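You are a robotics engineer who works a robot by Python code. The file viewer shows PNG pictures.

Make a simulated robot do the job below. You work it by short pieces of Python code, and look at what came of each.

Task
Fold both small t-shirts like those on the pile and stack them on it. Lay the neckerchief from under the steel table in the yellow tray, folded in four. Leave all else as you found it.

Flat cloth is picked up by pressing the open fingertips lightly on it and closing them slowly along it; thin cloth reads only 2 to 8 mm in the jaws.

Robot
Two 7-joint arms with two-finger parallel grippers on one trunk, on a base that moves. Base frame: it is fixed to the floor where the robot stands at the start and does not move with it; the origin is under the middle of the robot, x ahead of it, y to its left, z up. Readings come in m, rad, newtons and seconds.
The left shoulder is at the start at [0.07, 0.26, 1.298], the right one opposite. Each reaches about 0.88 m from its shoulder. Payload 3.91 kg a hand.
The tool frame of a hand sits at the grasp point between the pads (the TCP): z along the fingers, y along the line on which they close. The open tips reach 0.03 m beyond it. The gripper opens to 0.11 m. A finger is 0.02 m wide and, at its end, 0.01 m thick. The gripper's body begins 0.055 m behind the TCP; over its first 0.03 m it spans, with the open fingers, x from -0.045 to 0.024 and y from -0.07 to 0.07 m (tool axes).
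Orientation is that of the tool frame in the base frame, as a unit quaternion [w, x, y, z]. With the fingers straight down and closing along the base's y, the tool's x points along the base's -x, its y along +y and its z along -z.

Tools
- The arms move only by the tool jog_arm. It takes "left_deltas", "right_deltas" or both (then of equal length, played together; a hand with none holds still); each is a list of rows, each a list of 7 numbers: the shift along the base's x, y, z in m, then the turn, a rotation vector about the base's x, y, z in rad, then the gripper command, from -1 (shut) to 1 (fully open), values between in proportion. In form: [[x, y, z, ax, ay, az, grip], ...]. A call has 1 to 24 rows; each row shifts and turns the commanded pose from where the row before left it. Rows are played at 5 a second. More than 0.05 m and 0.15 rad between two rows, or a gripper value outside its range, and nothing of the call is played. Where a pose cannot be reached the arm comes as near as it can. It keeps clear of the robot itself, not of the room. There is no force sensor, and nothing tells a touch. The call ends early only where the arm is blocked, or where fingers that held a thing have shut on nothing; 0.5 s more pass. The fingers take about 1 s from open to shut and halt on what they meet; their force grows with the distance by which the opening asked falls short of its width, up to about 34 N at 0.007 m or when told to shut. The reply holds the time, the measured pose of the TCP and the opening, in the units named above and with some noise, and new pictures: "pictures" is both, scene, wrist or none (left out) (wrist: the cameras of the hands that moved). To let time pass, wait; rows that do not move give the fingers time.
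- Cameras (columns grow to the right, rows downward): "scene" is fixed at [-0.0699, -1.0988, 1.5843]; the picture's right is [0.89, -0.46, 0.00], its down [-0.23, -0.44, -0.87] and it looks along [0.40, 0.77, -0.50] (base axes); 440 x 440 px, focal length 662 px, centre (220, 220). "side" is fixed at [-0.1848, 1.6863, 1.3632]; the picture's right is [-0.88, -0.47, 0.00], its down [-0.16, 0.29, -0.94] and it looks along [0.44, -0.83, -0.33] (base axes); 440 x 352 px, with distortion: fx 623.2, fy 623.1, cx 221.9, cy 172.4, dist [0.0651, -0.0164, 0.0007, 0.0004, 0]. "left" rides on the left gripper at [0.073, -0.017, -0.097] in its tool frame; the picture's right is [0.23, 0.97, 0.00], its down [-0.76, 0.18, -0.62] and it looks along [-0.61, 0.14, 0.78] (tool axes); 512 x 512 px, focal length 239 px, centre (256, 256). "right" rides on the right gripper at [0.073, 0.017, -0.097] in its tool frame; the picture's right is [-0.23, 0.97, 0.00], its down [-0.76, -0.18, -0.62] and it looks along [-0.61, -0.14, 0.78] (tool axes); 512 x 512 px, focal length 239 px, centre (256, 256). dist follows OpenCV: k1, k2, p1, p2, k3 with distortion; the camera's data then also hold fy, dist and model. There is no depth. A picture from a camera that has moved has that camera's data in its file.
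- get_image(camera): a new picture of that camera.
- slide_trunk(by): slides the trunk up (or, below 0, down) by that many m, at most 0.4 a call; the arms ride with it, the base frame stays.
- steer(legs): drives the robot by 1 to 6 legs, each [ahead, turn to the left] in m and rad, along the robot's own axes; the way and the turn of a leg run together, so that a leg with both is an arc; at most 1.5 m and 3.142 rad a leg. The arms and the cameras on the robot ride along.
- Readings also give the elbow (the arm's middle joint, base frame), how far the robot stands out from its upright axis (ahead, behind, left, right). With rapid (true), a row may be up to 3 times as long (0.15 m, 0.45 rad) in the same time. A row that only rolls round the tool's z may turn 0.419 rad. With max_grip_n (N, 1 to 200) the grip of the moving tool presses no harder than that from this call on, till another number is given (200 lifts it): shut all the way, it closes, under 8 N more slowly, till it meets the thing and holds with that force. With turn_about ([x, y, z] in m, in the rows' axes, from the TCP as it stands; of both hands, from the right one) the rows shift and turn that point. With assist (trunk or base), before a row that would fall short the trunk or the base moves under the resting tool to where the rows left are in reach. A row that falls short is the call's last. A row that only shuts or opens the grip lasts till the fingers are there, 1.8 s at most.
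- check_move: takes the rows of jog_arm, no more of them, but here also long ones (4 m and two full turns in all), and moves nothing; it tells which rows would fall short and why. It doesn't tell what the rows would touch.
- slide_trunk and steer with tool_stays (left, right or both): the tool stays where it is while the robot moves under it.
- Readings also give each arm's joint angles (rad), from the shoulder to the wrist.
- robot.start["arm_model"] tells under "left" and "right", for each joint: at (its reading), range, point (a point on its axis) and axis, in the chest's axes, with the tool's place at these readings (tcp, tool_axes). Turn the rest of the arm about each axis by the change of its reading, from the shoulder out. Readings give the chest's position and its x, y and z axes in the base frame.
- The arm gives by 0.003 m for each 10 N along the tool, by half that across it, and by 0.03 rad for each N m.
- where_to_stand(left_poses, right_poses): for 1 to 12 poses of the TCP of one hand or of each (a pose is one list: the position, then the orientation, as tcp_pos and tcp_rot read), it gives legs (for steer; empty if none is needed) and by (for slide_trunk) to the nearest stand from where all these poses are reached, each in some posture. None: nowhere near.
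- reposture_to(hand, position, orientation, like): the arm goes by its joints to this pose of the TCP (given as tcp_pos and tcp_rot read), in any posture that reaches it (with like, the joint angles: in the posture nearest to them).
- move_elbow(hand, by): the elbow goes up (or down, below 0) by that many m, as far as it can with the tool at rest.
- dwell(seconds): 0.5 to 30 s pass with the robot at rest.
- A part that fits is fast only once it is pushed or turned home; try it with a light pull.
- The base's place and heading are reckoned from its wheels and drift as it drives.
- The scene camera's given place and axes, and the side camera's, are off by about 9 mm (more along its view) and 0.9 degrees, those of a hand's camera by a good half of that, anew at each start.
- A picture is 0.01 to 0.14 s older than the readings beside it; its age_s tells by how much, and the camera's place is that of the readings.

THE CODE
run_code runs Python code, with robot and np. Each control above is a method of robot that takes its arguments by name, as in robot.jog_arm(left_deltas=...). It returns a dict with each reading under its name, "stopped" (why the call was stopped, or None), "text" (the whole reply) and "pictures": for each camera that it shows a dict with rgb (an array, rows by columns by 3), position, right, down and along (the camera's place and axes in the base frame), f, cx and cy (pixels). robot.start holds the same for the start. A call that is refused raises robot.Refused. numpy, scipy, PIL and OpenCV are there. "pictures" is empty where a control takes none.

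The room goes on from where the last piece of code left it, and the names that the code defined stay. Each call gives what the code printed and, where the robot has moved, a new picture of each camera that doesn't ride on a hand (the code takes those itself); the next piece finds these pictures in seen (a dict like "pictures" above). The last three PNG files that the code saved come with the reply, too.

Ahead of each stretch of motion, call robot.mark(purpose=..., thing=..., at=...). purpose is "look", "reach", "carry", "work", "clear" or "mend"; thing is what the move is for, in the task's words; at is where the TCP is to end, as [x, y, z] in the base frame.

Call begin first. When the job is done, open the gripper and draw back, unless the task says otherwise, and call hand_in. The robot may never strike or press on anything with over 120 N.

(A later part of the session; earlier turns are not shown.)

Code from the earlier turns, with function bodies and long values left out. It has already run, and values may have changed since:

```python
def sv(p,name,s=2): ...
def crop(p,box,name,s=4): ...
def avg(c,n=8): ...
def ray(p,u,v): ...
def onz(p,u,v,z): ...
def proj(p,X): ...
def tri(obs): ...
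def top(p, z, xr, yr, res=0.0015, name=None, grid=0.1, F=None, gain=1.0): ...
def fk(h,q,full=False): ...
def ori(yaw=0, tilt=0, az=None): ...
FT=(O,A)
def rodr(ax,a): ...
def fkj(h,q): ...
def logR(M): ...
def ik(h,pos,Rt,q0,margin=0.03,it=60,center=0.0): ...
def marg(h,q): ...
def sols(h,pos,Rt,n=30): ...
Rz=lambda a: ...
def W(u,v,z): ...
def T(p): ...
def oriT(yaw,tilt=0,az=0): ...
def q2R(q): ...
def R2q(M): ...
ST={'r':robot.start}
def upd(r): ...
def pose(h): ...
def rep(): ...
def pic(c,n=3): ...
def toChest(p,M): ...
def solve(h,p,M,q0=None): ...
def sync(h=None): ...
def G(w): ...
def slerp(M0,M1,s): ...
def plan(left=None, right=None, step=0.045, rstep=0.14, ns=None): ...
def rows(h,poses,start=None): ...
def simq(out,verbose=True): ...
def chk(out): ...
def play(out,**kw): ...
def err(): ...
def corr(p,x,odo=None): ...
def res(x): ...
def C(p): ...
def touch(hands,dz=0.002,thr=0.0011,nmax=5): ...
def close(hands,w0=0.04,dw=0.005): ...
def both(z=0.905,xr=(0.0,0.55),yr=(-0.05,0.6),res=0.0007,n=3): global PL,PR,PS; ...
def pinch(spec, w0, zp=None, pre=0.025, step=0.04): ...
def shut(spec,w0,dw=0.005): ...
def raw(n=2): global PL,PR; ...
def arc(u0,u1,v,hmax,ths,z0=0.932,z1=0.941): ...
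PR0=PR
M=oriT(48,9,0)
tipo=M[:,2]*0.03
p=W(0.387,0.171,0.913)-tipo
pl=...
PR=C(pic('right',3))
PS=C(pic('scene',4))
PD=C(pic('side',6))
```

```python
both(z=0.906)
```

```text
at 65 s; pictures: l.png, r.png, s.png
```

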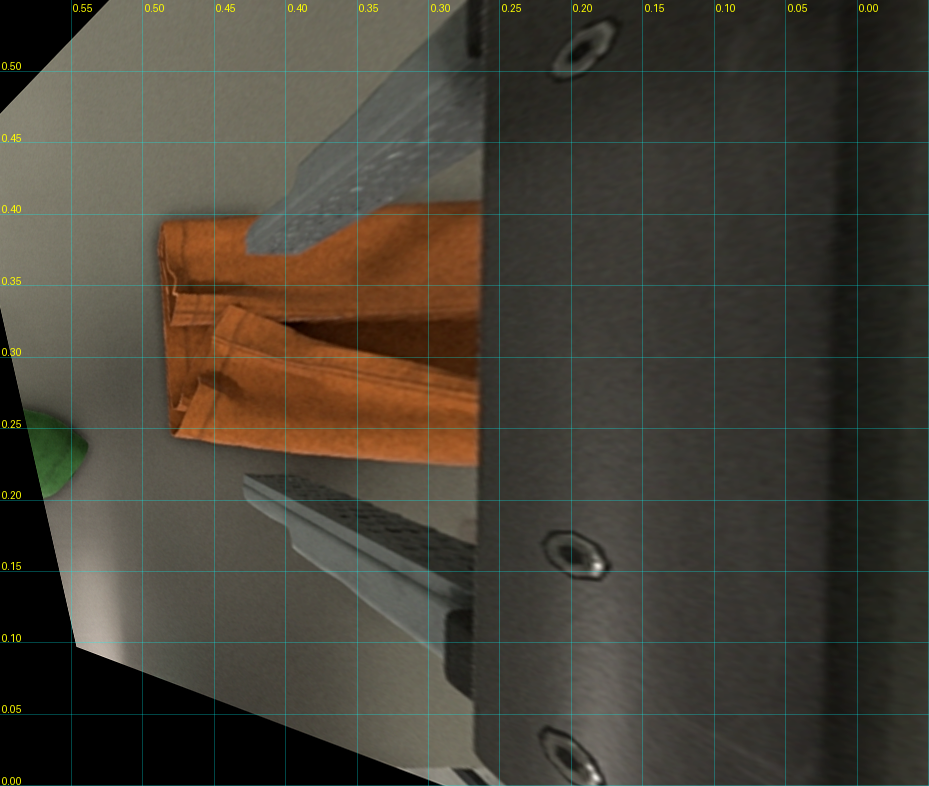

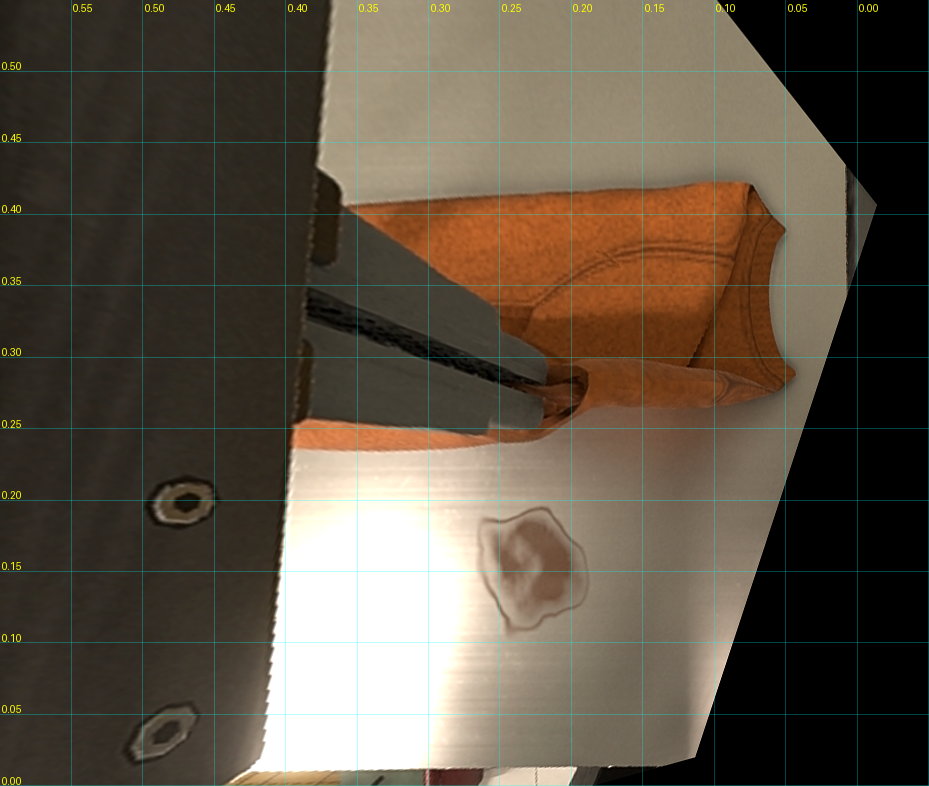

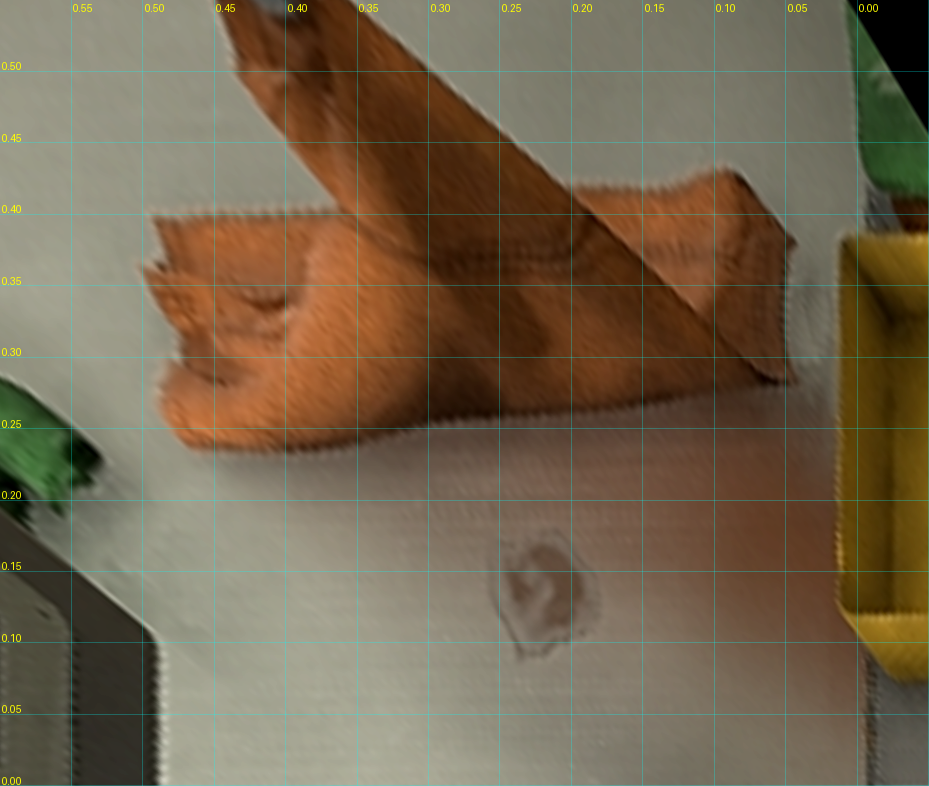

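```python
pl=plan(right=[(W(0.235,0.16,1.06),oriT(88),None),(W(0.27,0.158,1.035),None,None),(W(0.33,0.153,0.99),None,None),(W(0.366,0.15,0.948),oriT(88,4,0),None)],step=[0.015,0.02,0.02,0.018]); simq(pl); play(pl); err()
both(z=0.908)
```

```text
right 13 rows; max err 0.0000 min margin 0.33 bad [] q end [ 1.56 -0.01 -2.16  0.67 -1.12  0.39  0.84]
left meas [0.2903 0.4749 1.0508] d [ 0.0003 -0.0001  0.0008] rot [ 0.004 -0.005 -0.005] w 0.0804
right meas [0.3669 0.15   0.9493] d [ 0.0009 -0.      0.0013] rot [0.003 0.004 0.003] w 0.0028
at 68 s; pictures: scene, side, l.png, r.png, s.png
```

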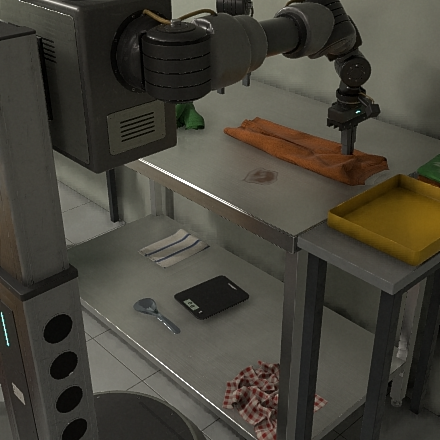

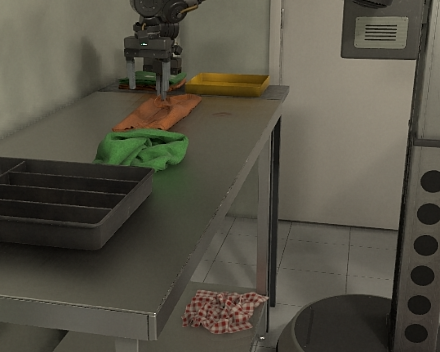

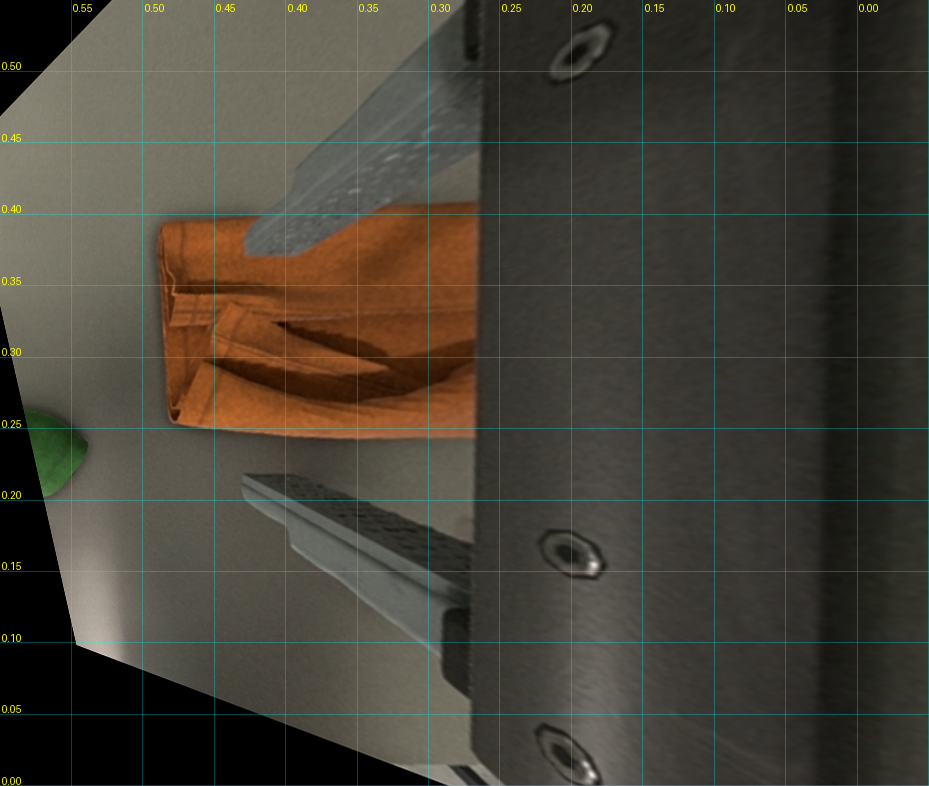

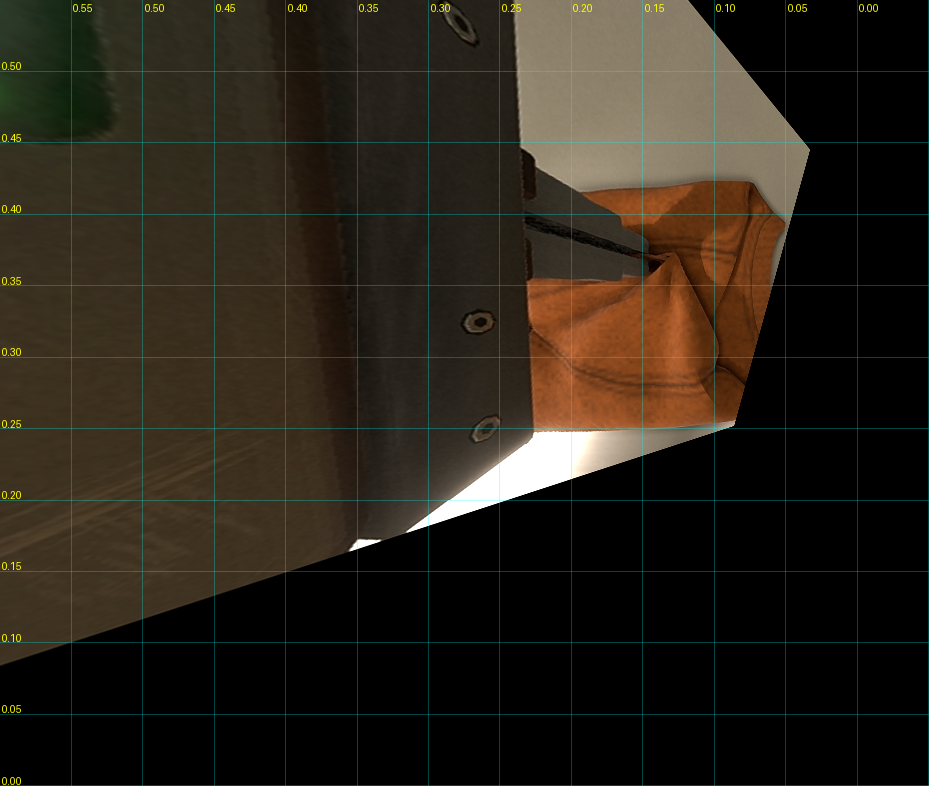

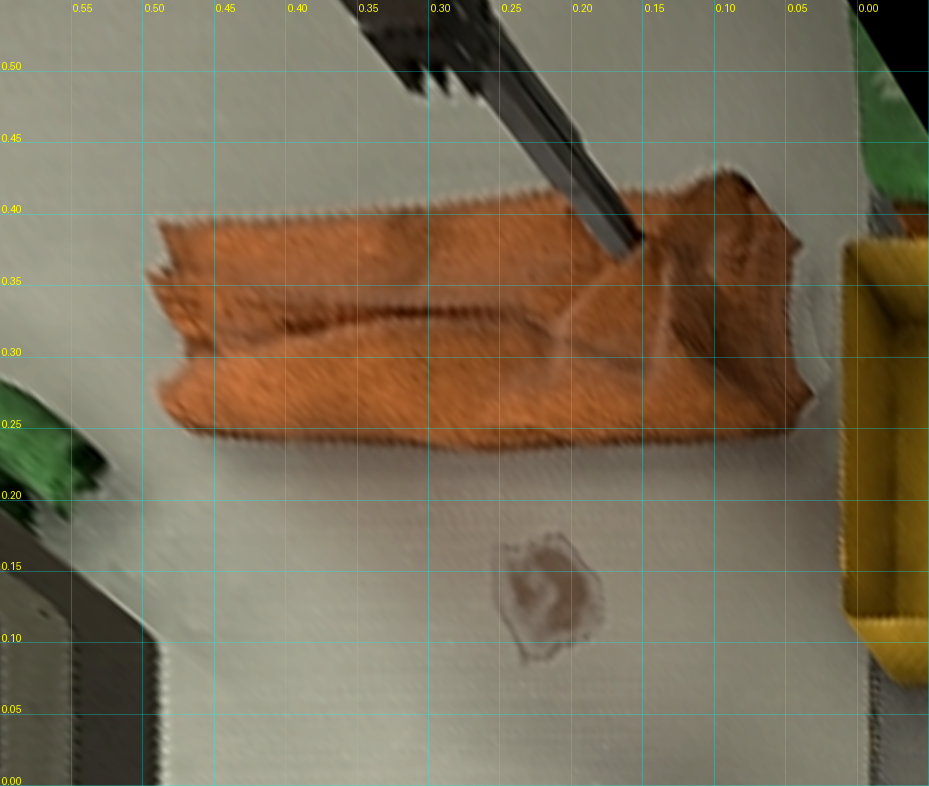

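```python
robot.mark(purpose='clear',thing='orange t-shirt',at=W(0.36,0.15,1.05).tolist())
pl=plan(right=[(W(0.374,0.15,0.947),None,G(0.022)),(None,None,None),(W(0.382,0.153,0.985),None,None),(W(0.33,0.15,1.07),oriT(110),G(0.06))],
        left=[None,None,None,(W(0.22,0.46,1.12),oriT(-110),None)],ns=[3,1,3,0]); simq(pl); play(pl)
PR=C(pic('right',3)); top(PR,0.912,(0.15,0.55),(-0.05,0.45),res=0.0005,F=FT,grid=0.05,name='a.png',gain=1.2)
def steer(legs,**kw):
    b0=ST['r']; r=upd(robot.steer(legs=legs,**kw)); sync(); rep()
robot.mark(purpose='reach',thing='hem of the orange t-shirt',at=W(0.322,0.45,1.05).tolist())
steer([[0,0.58]])
PR=C(pic('right',3));PL=C(pic('left',3)); sv(PR,'r.png');sv(PL,'l.png')
```

```text
left 10 rows; max err 0.0000 min margin 0.33 bad [] q end [ 2.08  0.3  -2.14  1.71 -1.11  0.42  1.01]
right 10 rows; max err 0.0000 min margin 0.24 bad [] q end [ 1.87  0.07 -2.22  1.06 -1.14  0.56  0.67]
t 73.9 base T [-0.324  0.291] hd 0.603 chest z 1.2978
left [0.0316 0.7341 1.1214] w 0.0804 q [ 2.03  0.32 -2.05  1.7  -1.2   0.4   0.98] elb [-0.19  0.81  1.45]
right [0.2956 0.5408 1.0722] w 0.0602 q [ 1.87  0.07 -2.22  1.05 -1.16  0.56  0.66] elb [0.19 0.32 1.39]
at 74 s; pictures: scene, side, a.png, r.png, l.png
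```

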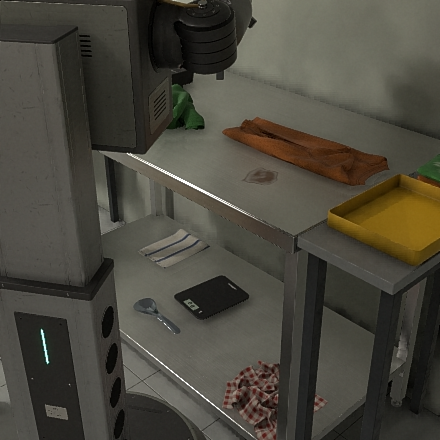

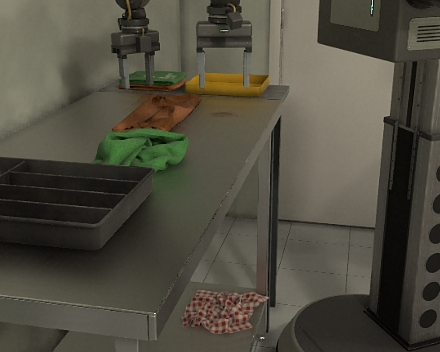

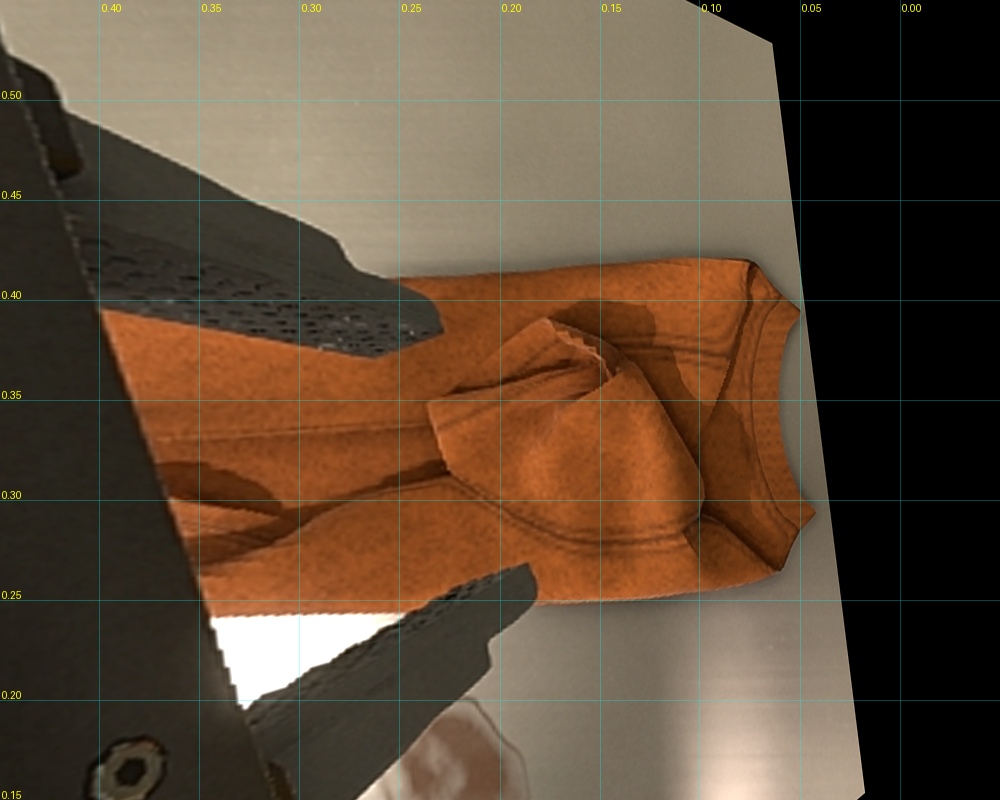

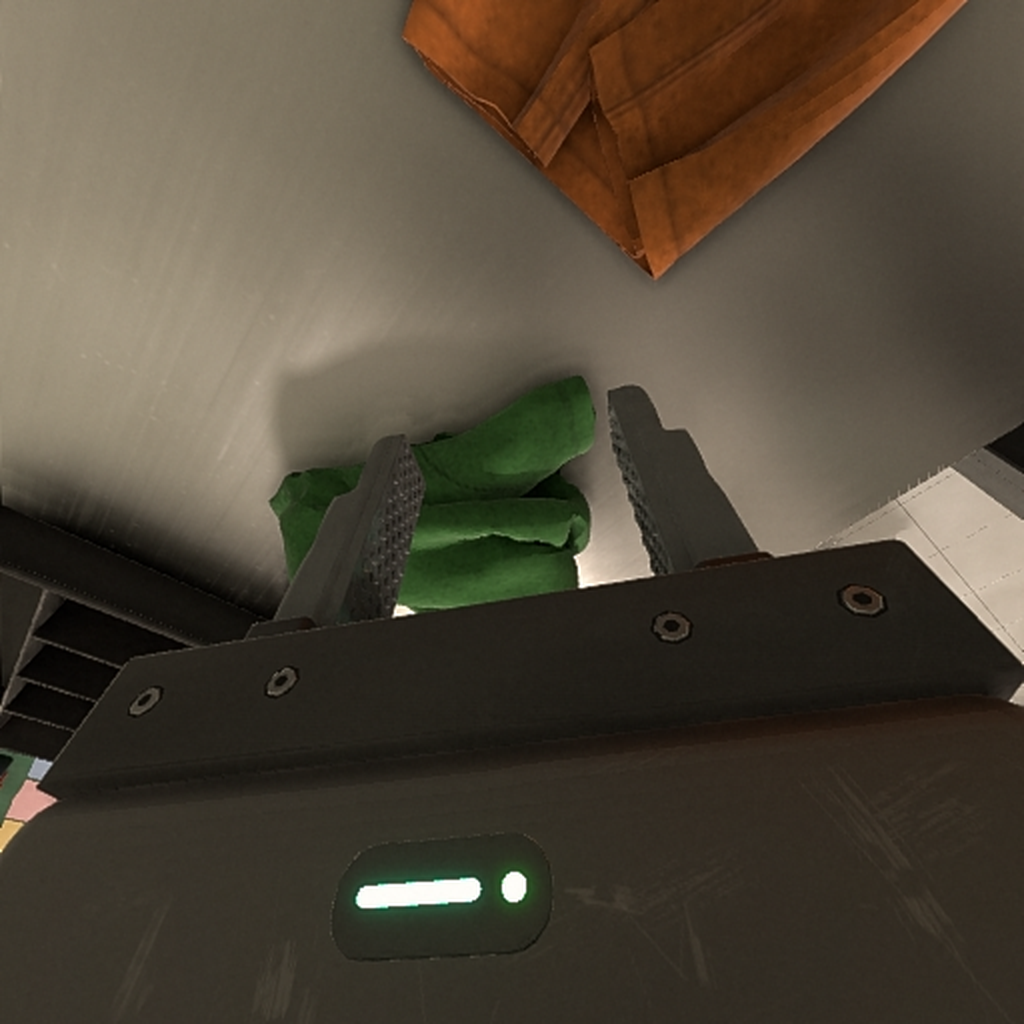

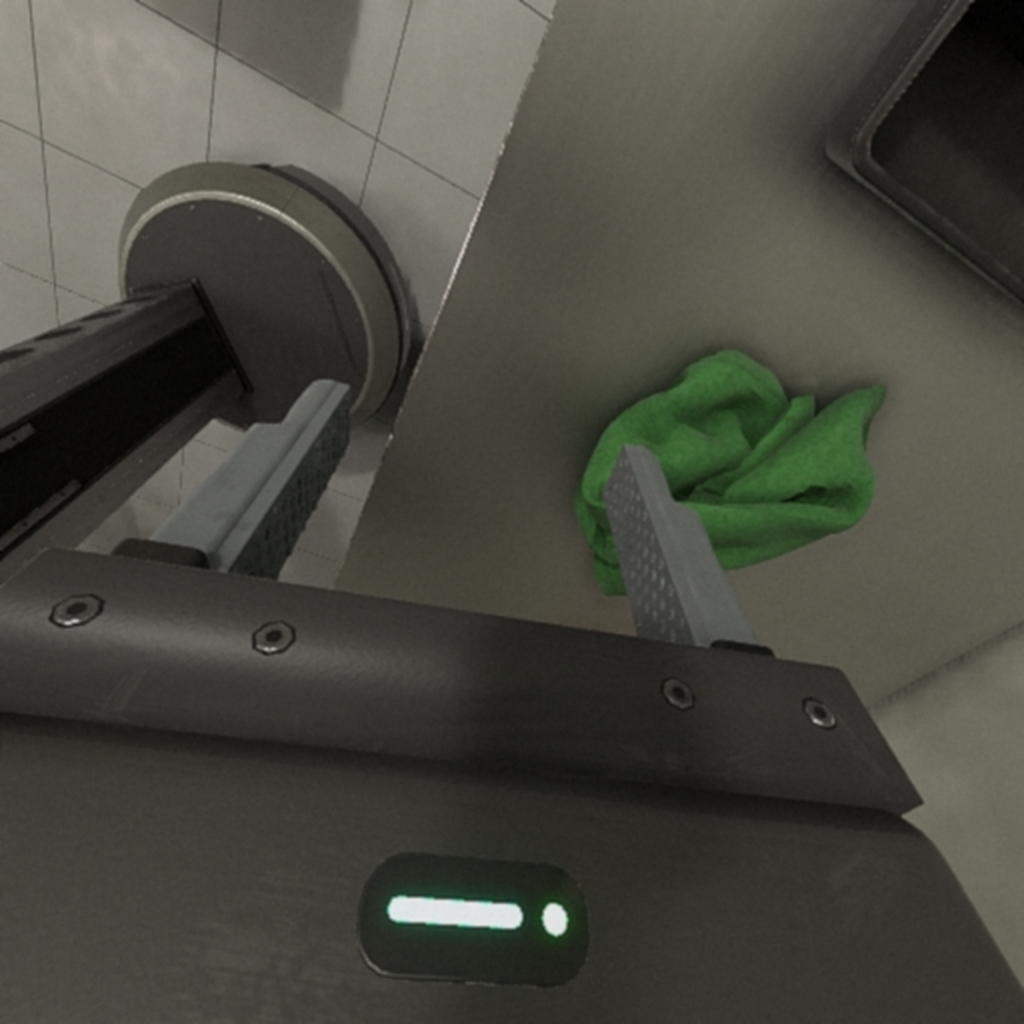

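```python
pl=plan(right=[(W(0.322,0.452,1.0),oriT(182),G(0.05))]); simq(pl); play(pl)
PR=C(pic('right',3)); top(PR,0.906,(0.2,0.45),(0.3,0.6),res=0.0003,F=FT,grid=0.02,name='a.png',gain=1.3)
```

```text
right 5 rows; max err 0.0000 min margin 0.33 bad [] q end [ 1.76  0.33 -2.15  1.28 -1.12  0.31 -0.03]
at 76 s; pictures: scene, side, a.png
```

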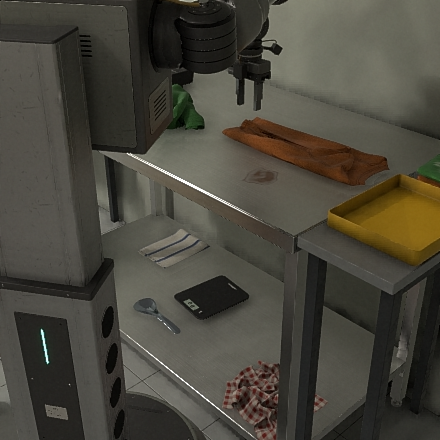

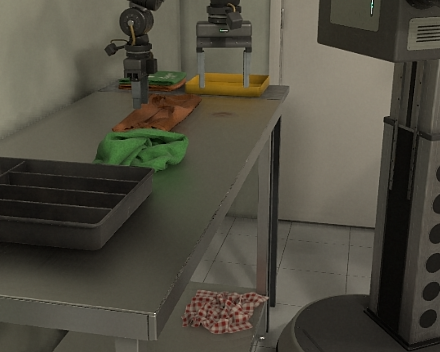

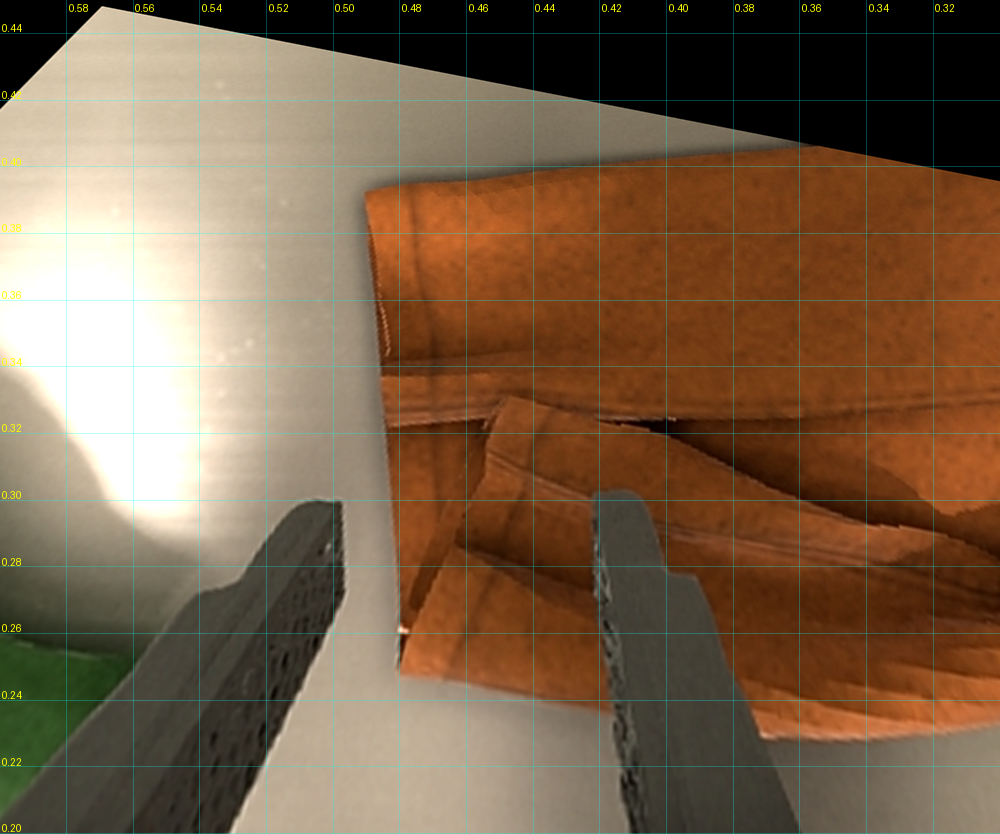

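```python
spec={'right':((0.321,0.4515),oriT(183,2,-90),(0,0))}
pinch(spec,0.046,zp={'right':0.932},pre=0.02)
PR=C(pic('right',2)); crop(PR,(100,60,420,320),'a.png',3)
robot.mark(purpose='work',thing='orange t-shirt',at=W(0.335,0.12,0.95).tolist())
shut(spec,0.046)
PR=C(pic('right',2)); crop(PR,(100,60,420,320),'b.png',3); PD=C(pic('side',4)); crop(PD,(100,70,210,140),'d.png',8)
```

```text
right 6 rows; max err 0.0000 min margin 0.33 bad [] q end [ 1.6   0.29 -2.1   1.14 -1.13  0.23 -0.12]
left meas [0.0314 0.7331 1.1219] d [-0.0003 -0.001   0.0005] rot [ 0.001 -0.003  0.   ] w 0.0804
right meas [0.3227 0.4507 0.9344] d [ 0.0017 -0.0008  0.0024] rot [ 0.003  0.    -0.001] w 0.0462
left meas [0.0316 0.7332 1.1218] d [-0.     -0.0008  0.0004] rot [0. 0. 0.] w 0.0804
right meas [0.3226 0.4509 0.9342] d [ 0.0016 -0.0006  0.0022] rot [0.003 0.    0.003] w 0.0078
at 85 s; pictures: scene, side, a.png, b.png, d.png
```

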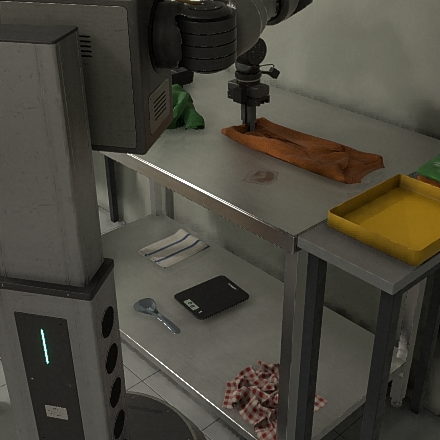

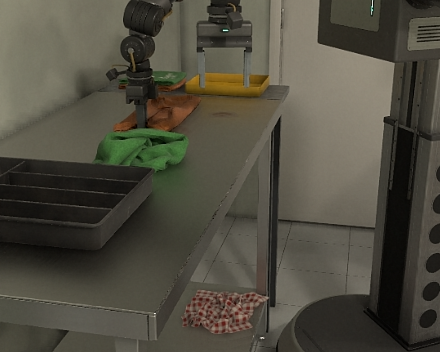

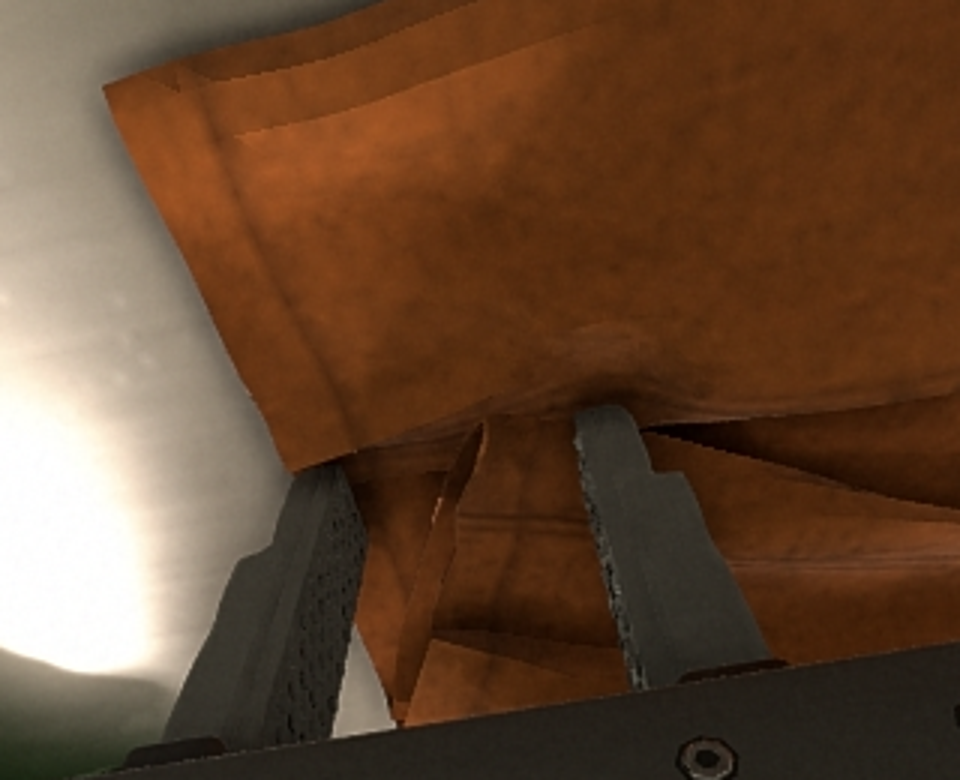

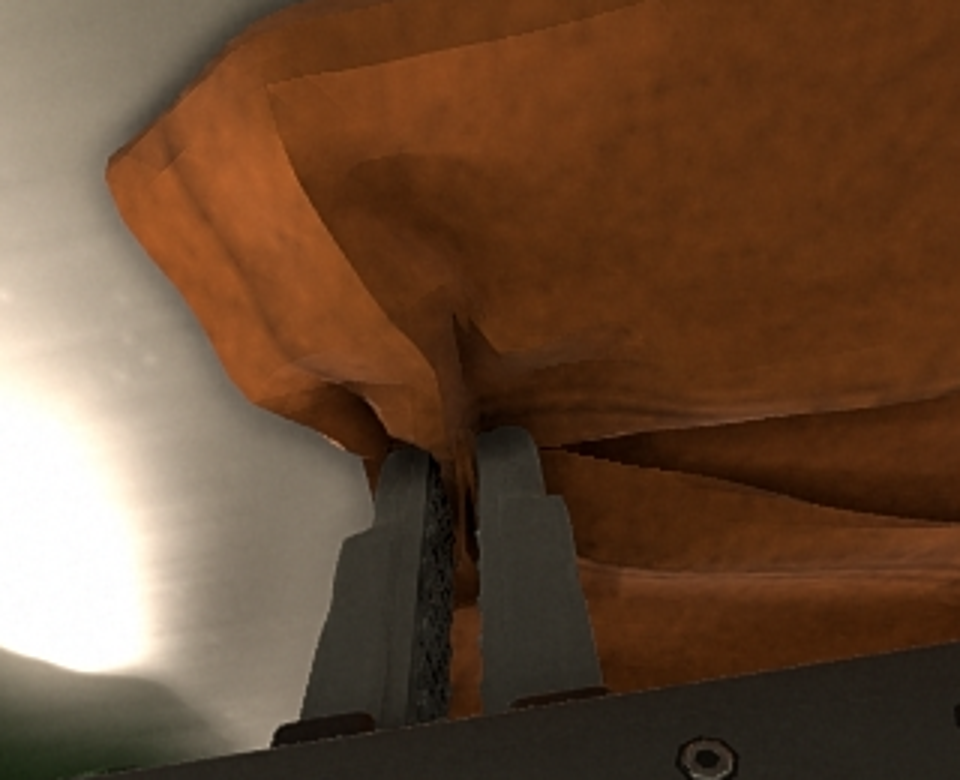

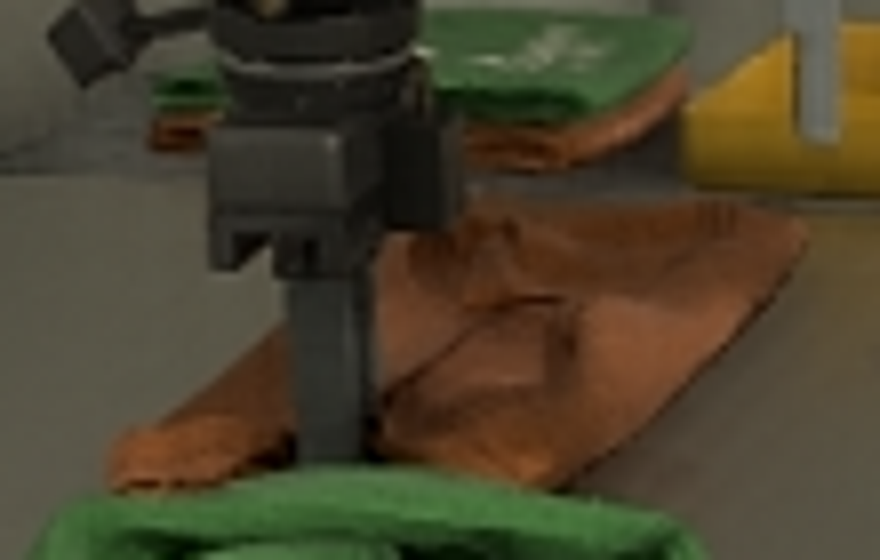

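```python
def arc2(p0,p1,hmax,ths,z0,z1):
    p0=np.array(p0);p1=np.array(p1)
    return [W(*((p0+p1)/2+(p0-p1)/2*np.cos(t)),z0+(z1-z0)*t/np.pi+hmax*np.sin(t)) for t in ths]
th=np.radians([6,14,24,34,44,54,64,74,84])
ps=arc2((0.321,0.4515),(0.335,0.14),0.135,th,0.934,0.955)
out={'right':[(p,oriT(183,2,-90),-1) for p in ps]}; simq(out); play(out); err()
PR=C(pic('right',3)); sv(PR,'r.png'); PS=C(pic('scene',4)); crop(PS,(200,50,400,200),'s.png',5); PD=C(pic('side',6)); crop(PD,(100,40,230,140),'d.png',8)
```

```text
right 9 rows; max err 0.0000 min margin 0.27 bad [] q end [ 2.03  0.65 -2.24  1.67 -1.19  0.32 -0.07]
left meas [0.0322 0.7341 1.1212] d [ 0.0006  0.     -0.0002] rot [0. 0. 0.] w 0.0804
right meas [0.329  0.3116 1.078 ] d [ 0.0018 -0.0004 -0.0001] rot [ 0.001 -0.     0.005] w 0.0076
at 88 s; pictures: scene, side, r.png, s.png, d.png
```

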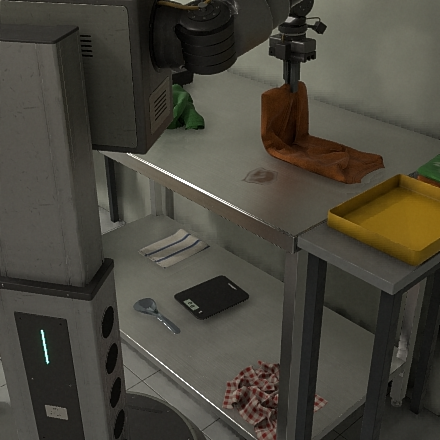

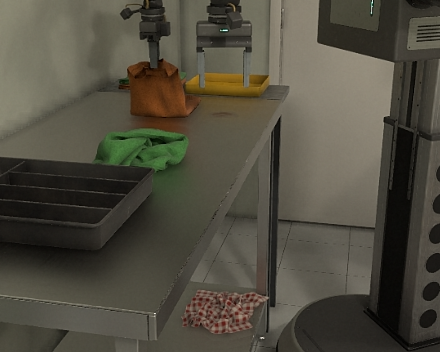

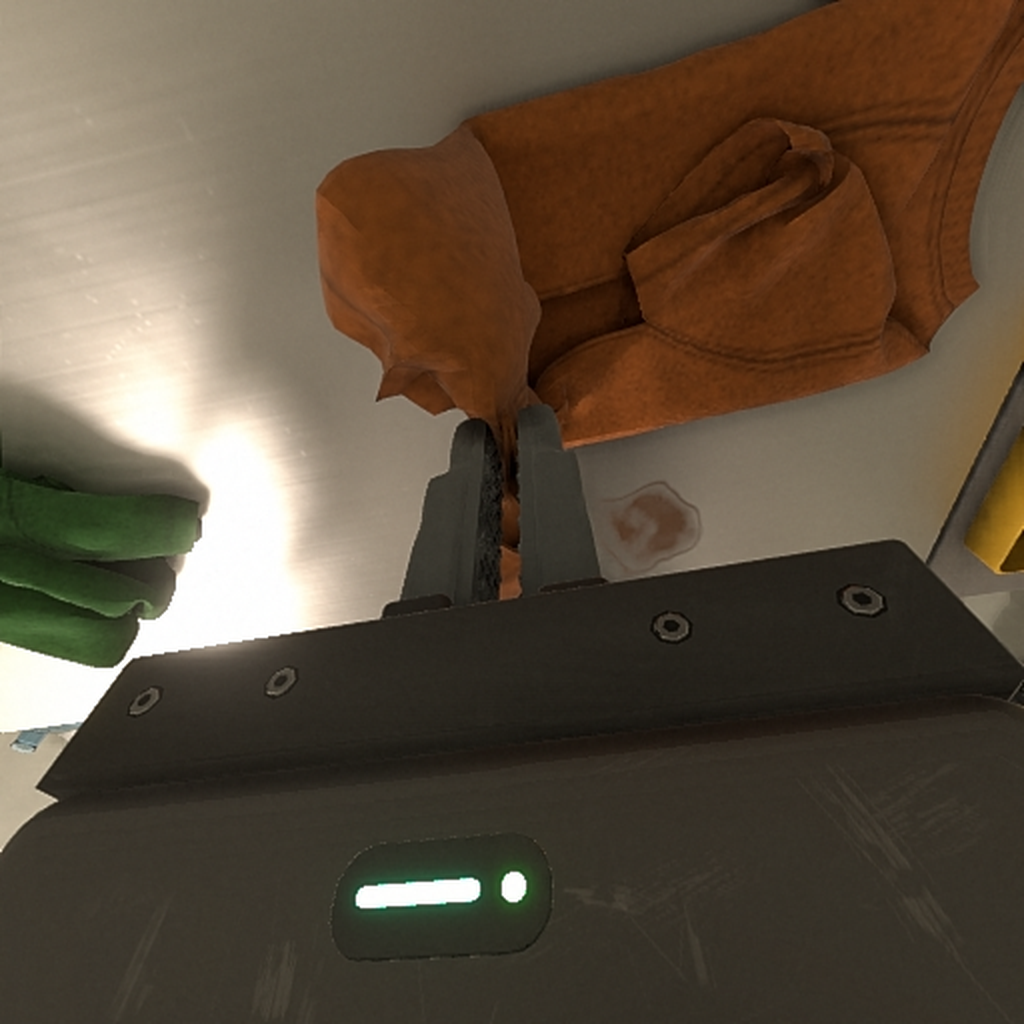

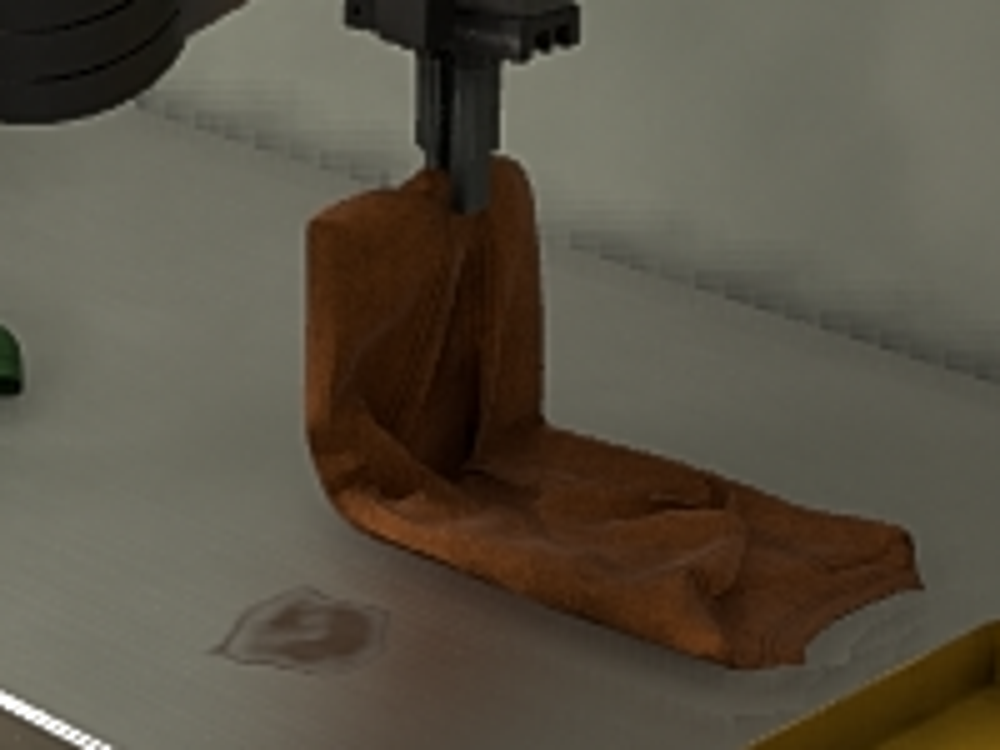

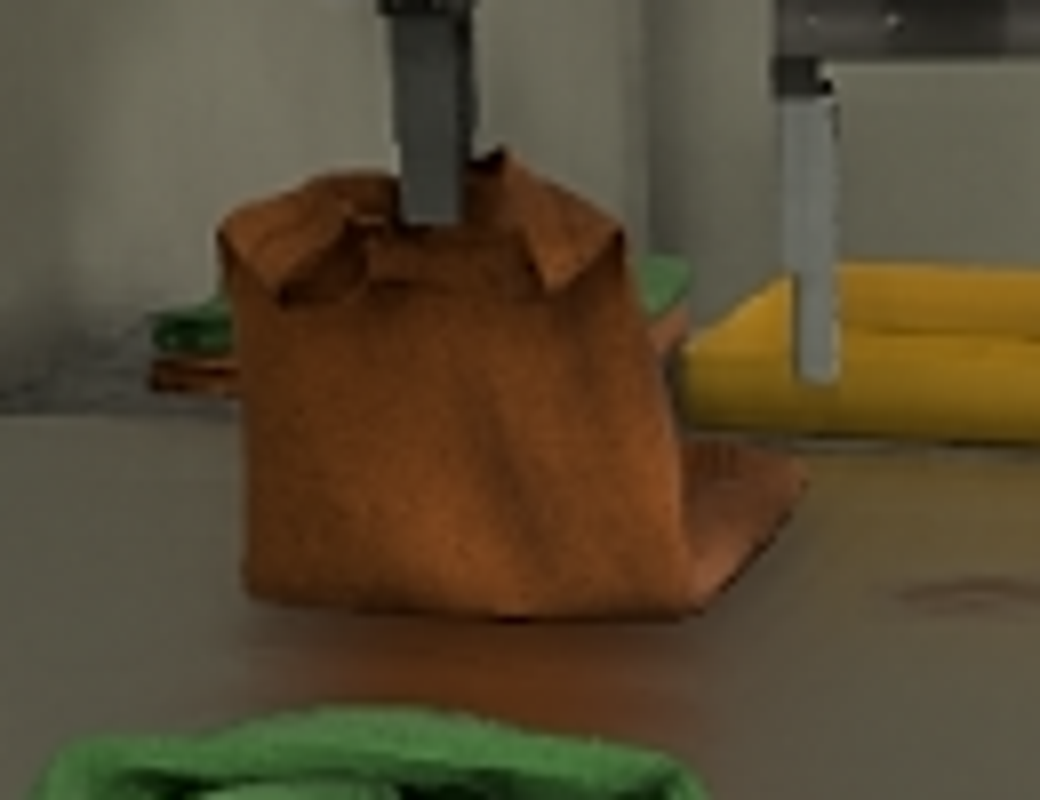

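```python
print('neck',T(onz(PR,980/2,287/2,0.902)),'shoulder',T(onz(PR,929/2,351/2,0.905)),T(onz(PR,565/2,446/2,0.908)),T(onz(PR,650/2,71/2,0.908)))
th=np.radians([94,104,114,124,134,144,154,164,173])
ps=arc2((0.321,0.4515),(0.335,0.135),0.135,th,0.934,0.952)
out={'right':[(p,slerp(oriT(183,2,-90),oriT(183,22,90),(i+1)/len(ps)),-1) for i,p in enumerate(ps)]}
out['right']=[(p-(M[:,2]*0.03-[0,0,-0.03]),M,g) for p,M,g in out['right']]
assert simq(out); play(out); err()
PR=C(pic('right',3)); sv(PR,'r.png'); PS=C(pic('scene',4)); crop(PS,(240,80,420,200),'s.png',6); top(PR,0.915,(0.15,0.5),(-0.05,0.4),res=0.0005,F=FT,grid=0.05,name='a.png',gain=1.2)
```

```text
neck [0.29193727 0.05372955 0.902     ] shoulder [0.26065014 0.07128623 0.905     ] [0.23905878 0.28710437 0.908     ] [0.40985422 0.23431529 0.908     ]
right 9 rows; max err 0.0000 min margin 0.24 bad [] q end [ 1.41  1.4  -1.69  1.73 -0.99  0.16 -0.68]
left meas [0.0322 0.7333 1.1215] d [ 0.0006 -0.0008  0.0001] rot [0. 0. 0.] w 0.0804
right meas [0.3366 0.125  0.9651] d [ 0.0016  0.0001 -0.0005] rot [0.    0.002 0.001] w 0.0073
at 92 s; pictures: scene, side, r.png, s.png, a.png
```

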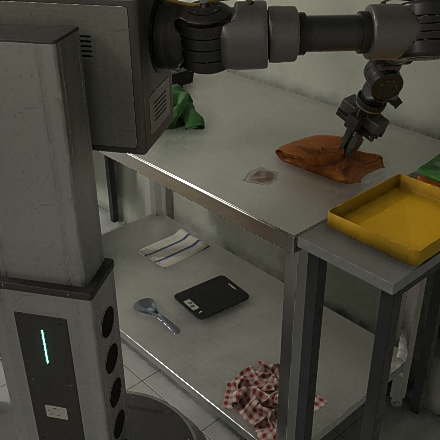

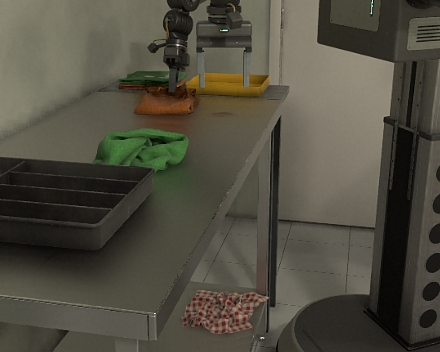

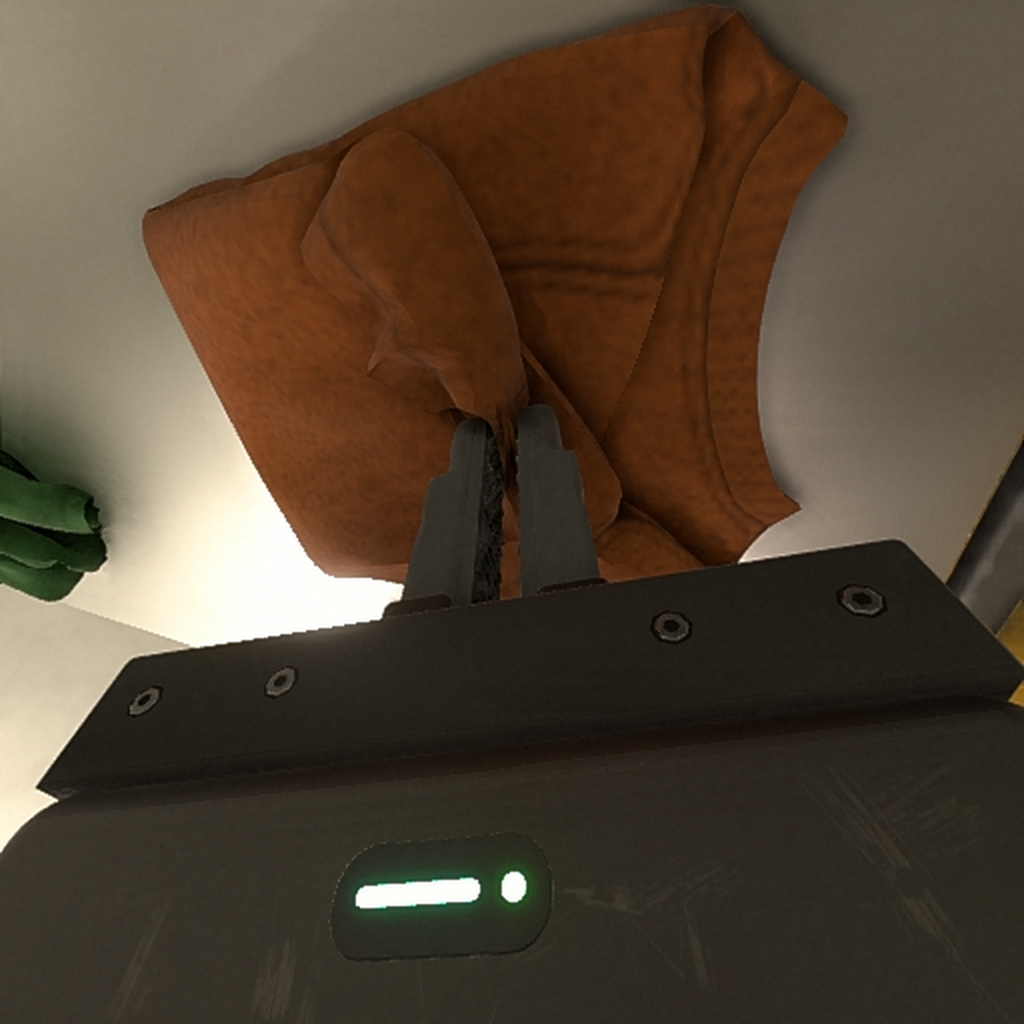

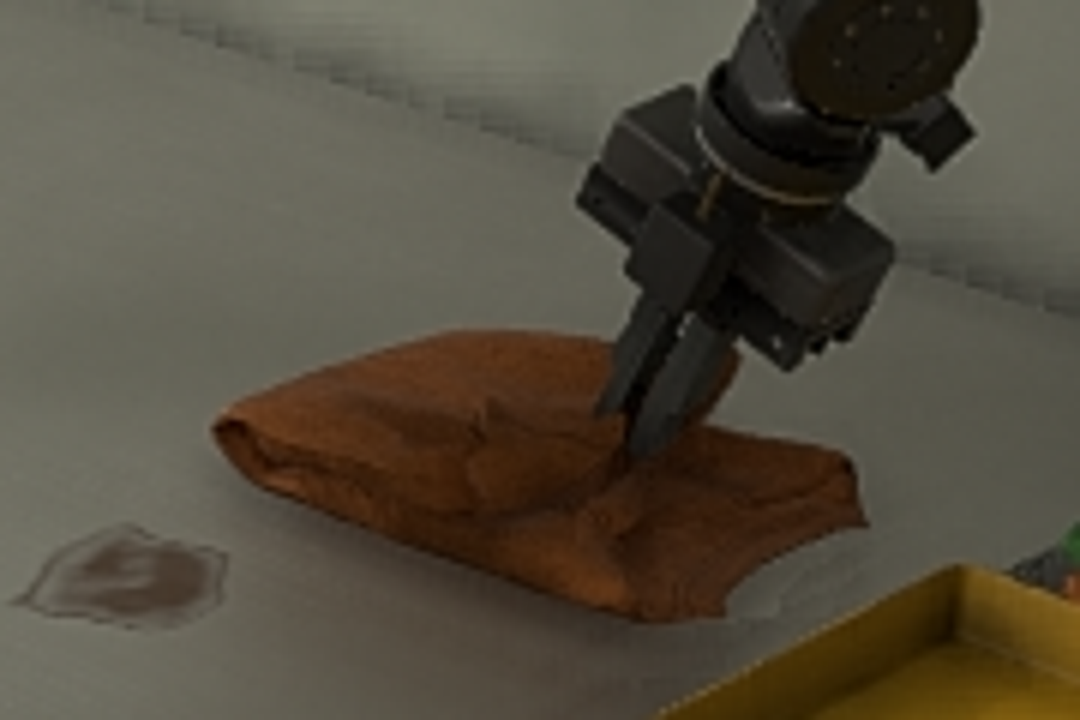

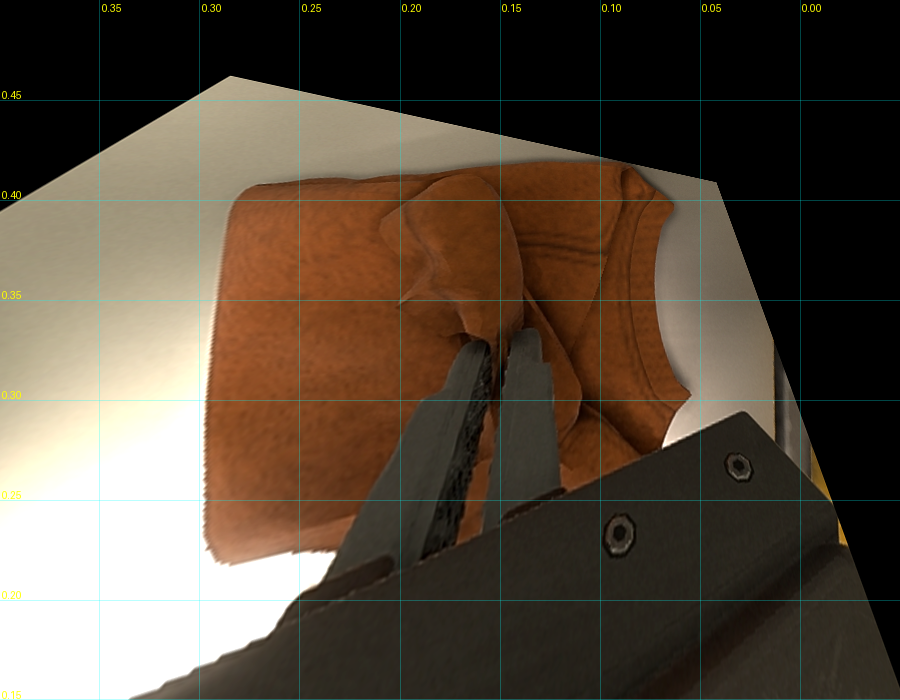

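```python
def tipP(u,v,z,M): return W(u,v,z)-M[:,2]*0.03
M=oriT(183,12,90)
pl=plan(right=[(tipP(0.337,0.125,0.926,M),M,None),(tipP(0.337,0.098,0.922,M),None,G(0.06)),(None,None,None)],ns=[2,4,1]); assert simq(pl); play(pl); err()
PR=C(pic('right',3)); sv(PR,'r.png'); PS=C(pic('scene',4)); crop(PS,(240,80,420,200),'s.png',6)
```

```text
right 7 rows; max err 0.0000 min margin 0.34 bad [] q end [ 1.43  1.37 -1.71  1.7  -1.13  0.06 -0.7 ]
left meas [0.0321 0.7326 1.1219] d [ 0.0005 -0.0015  0.0005] rot [0. 0. 0.] w 0.0804
right meas [0.3381 0.0908 0.9511] d [ 0.0011 -0.0009 -0.0002] rot [ 0.003  0.005 -0.001] w 0.0602
at 94 s; pictures: scene, side, r.png, s.png
```

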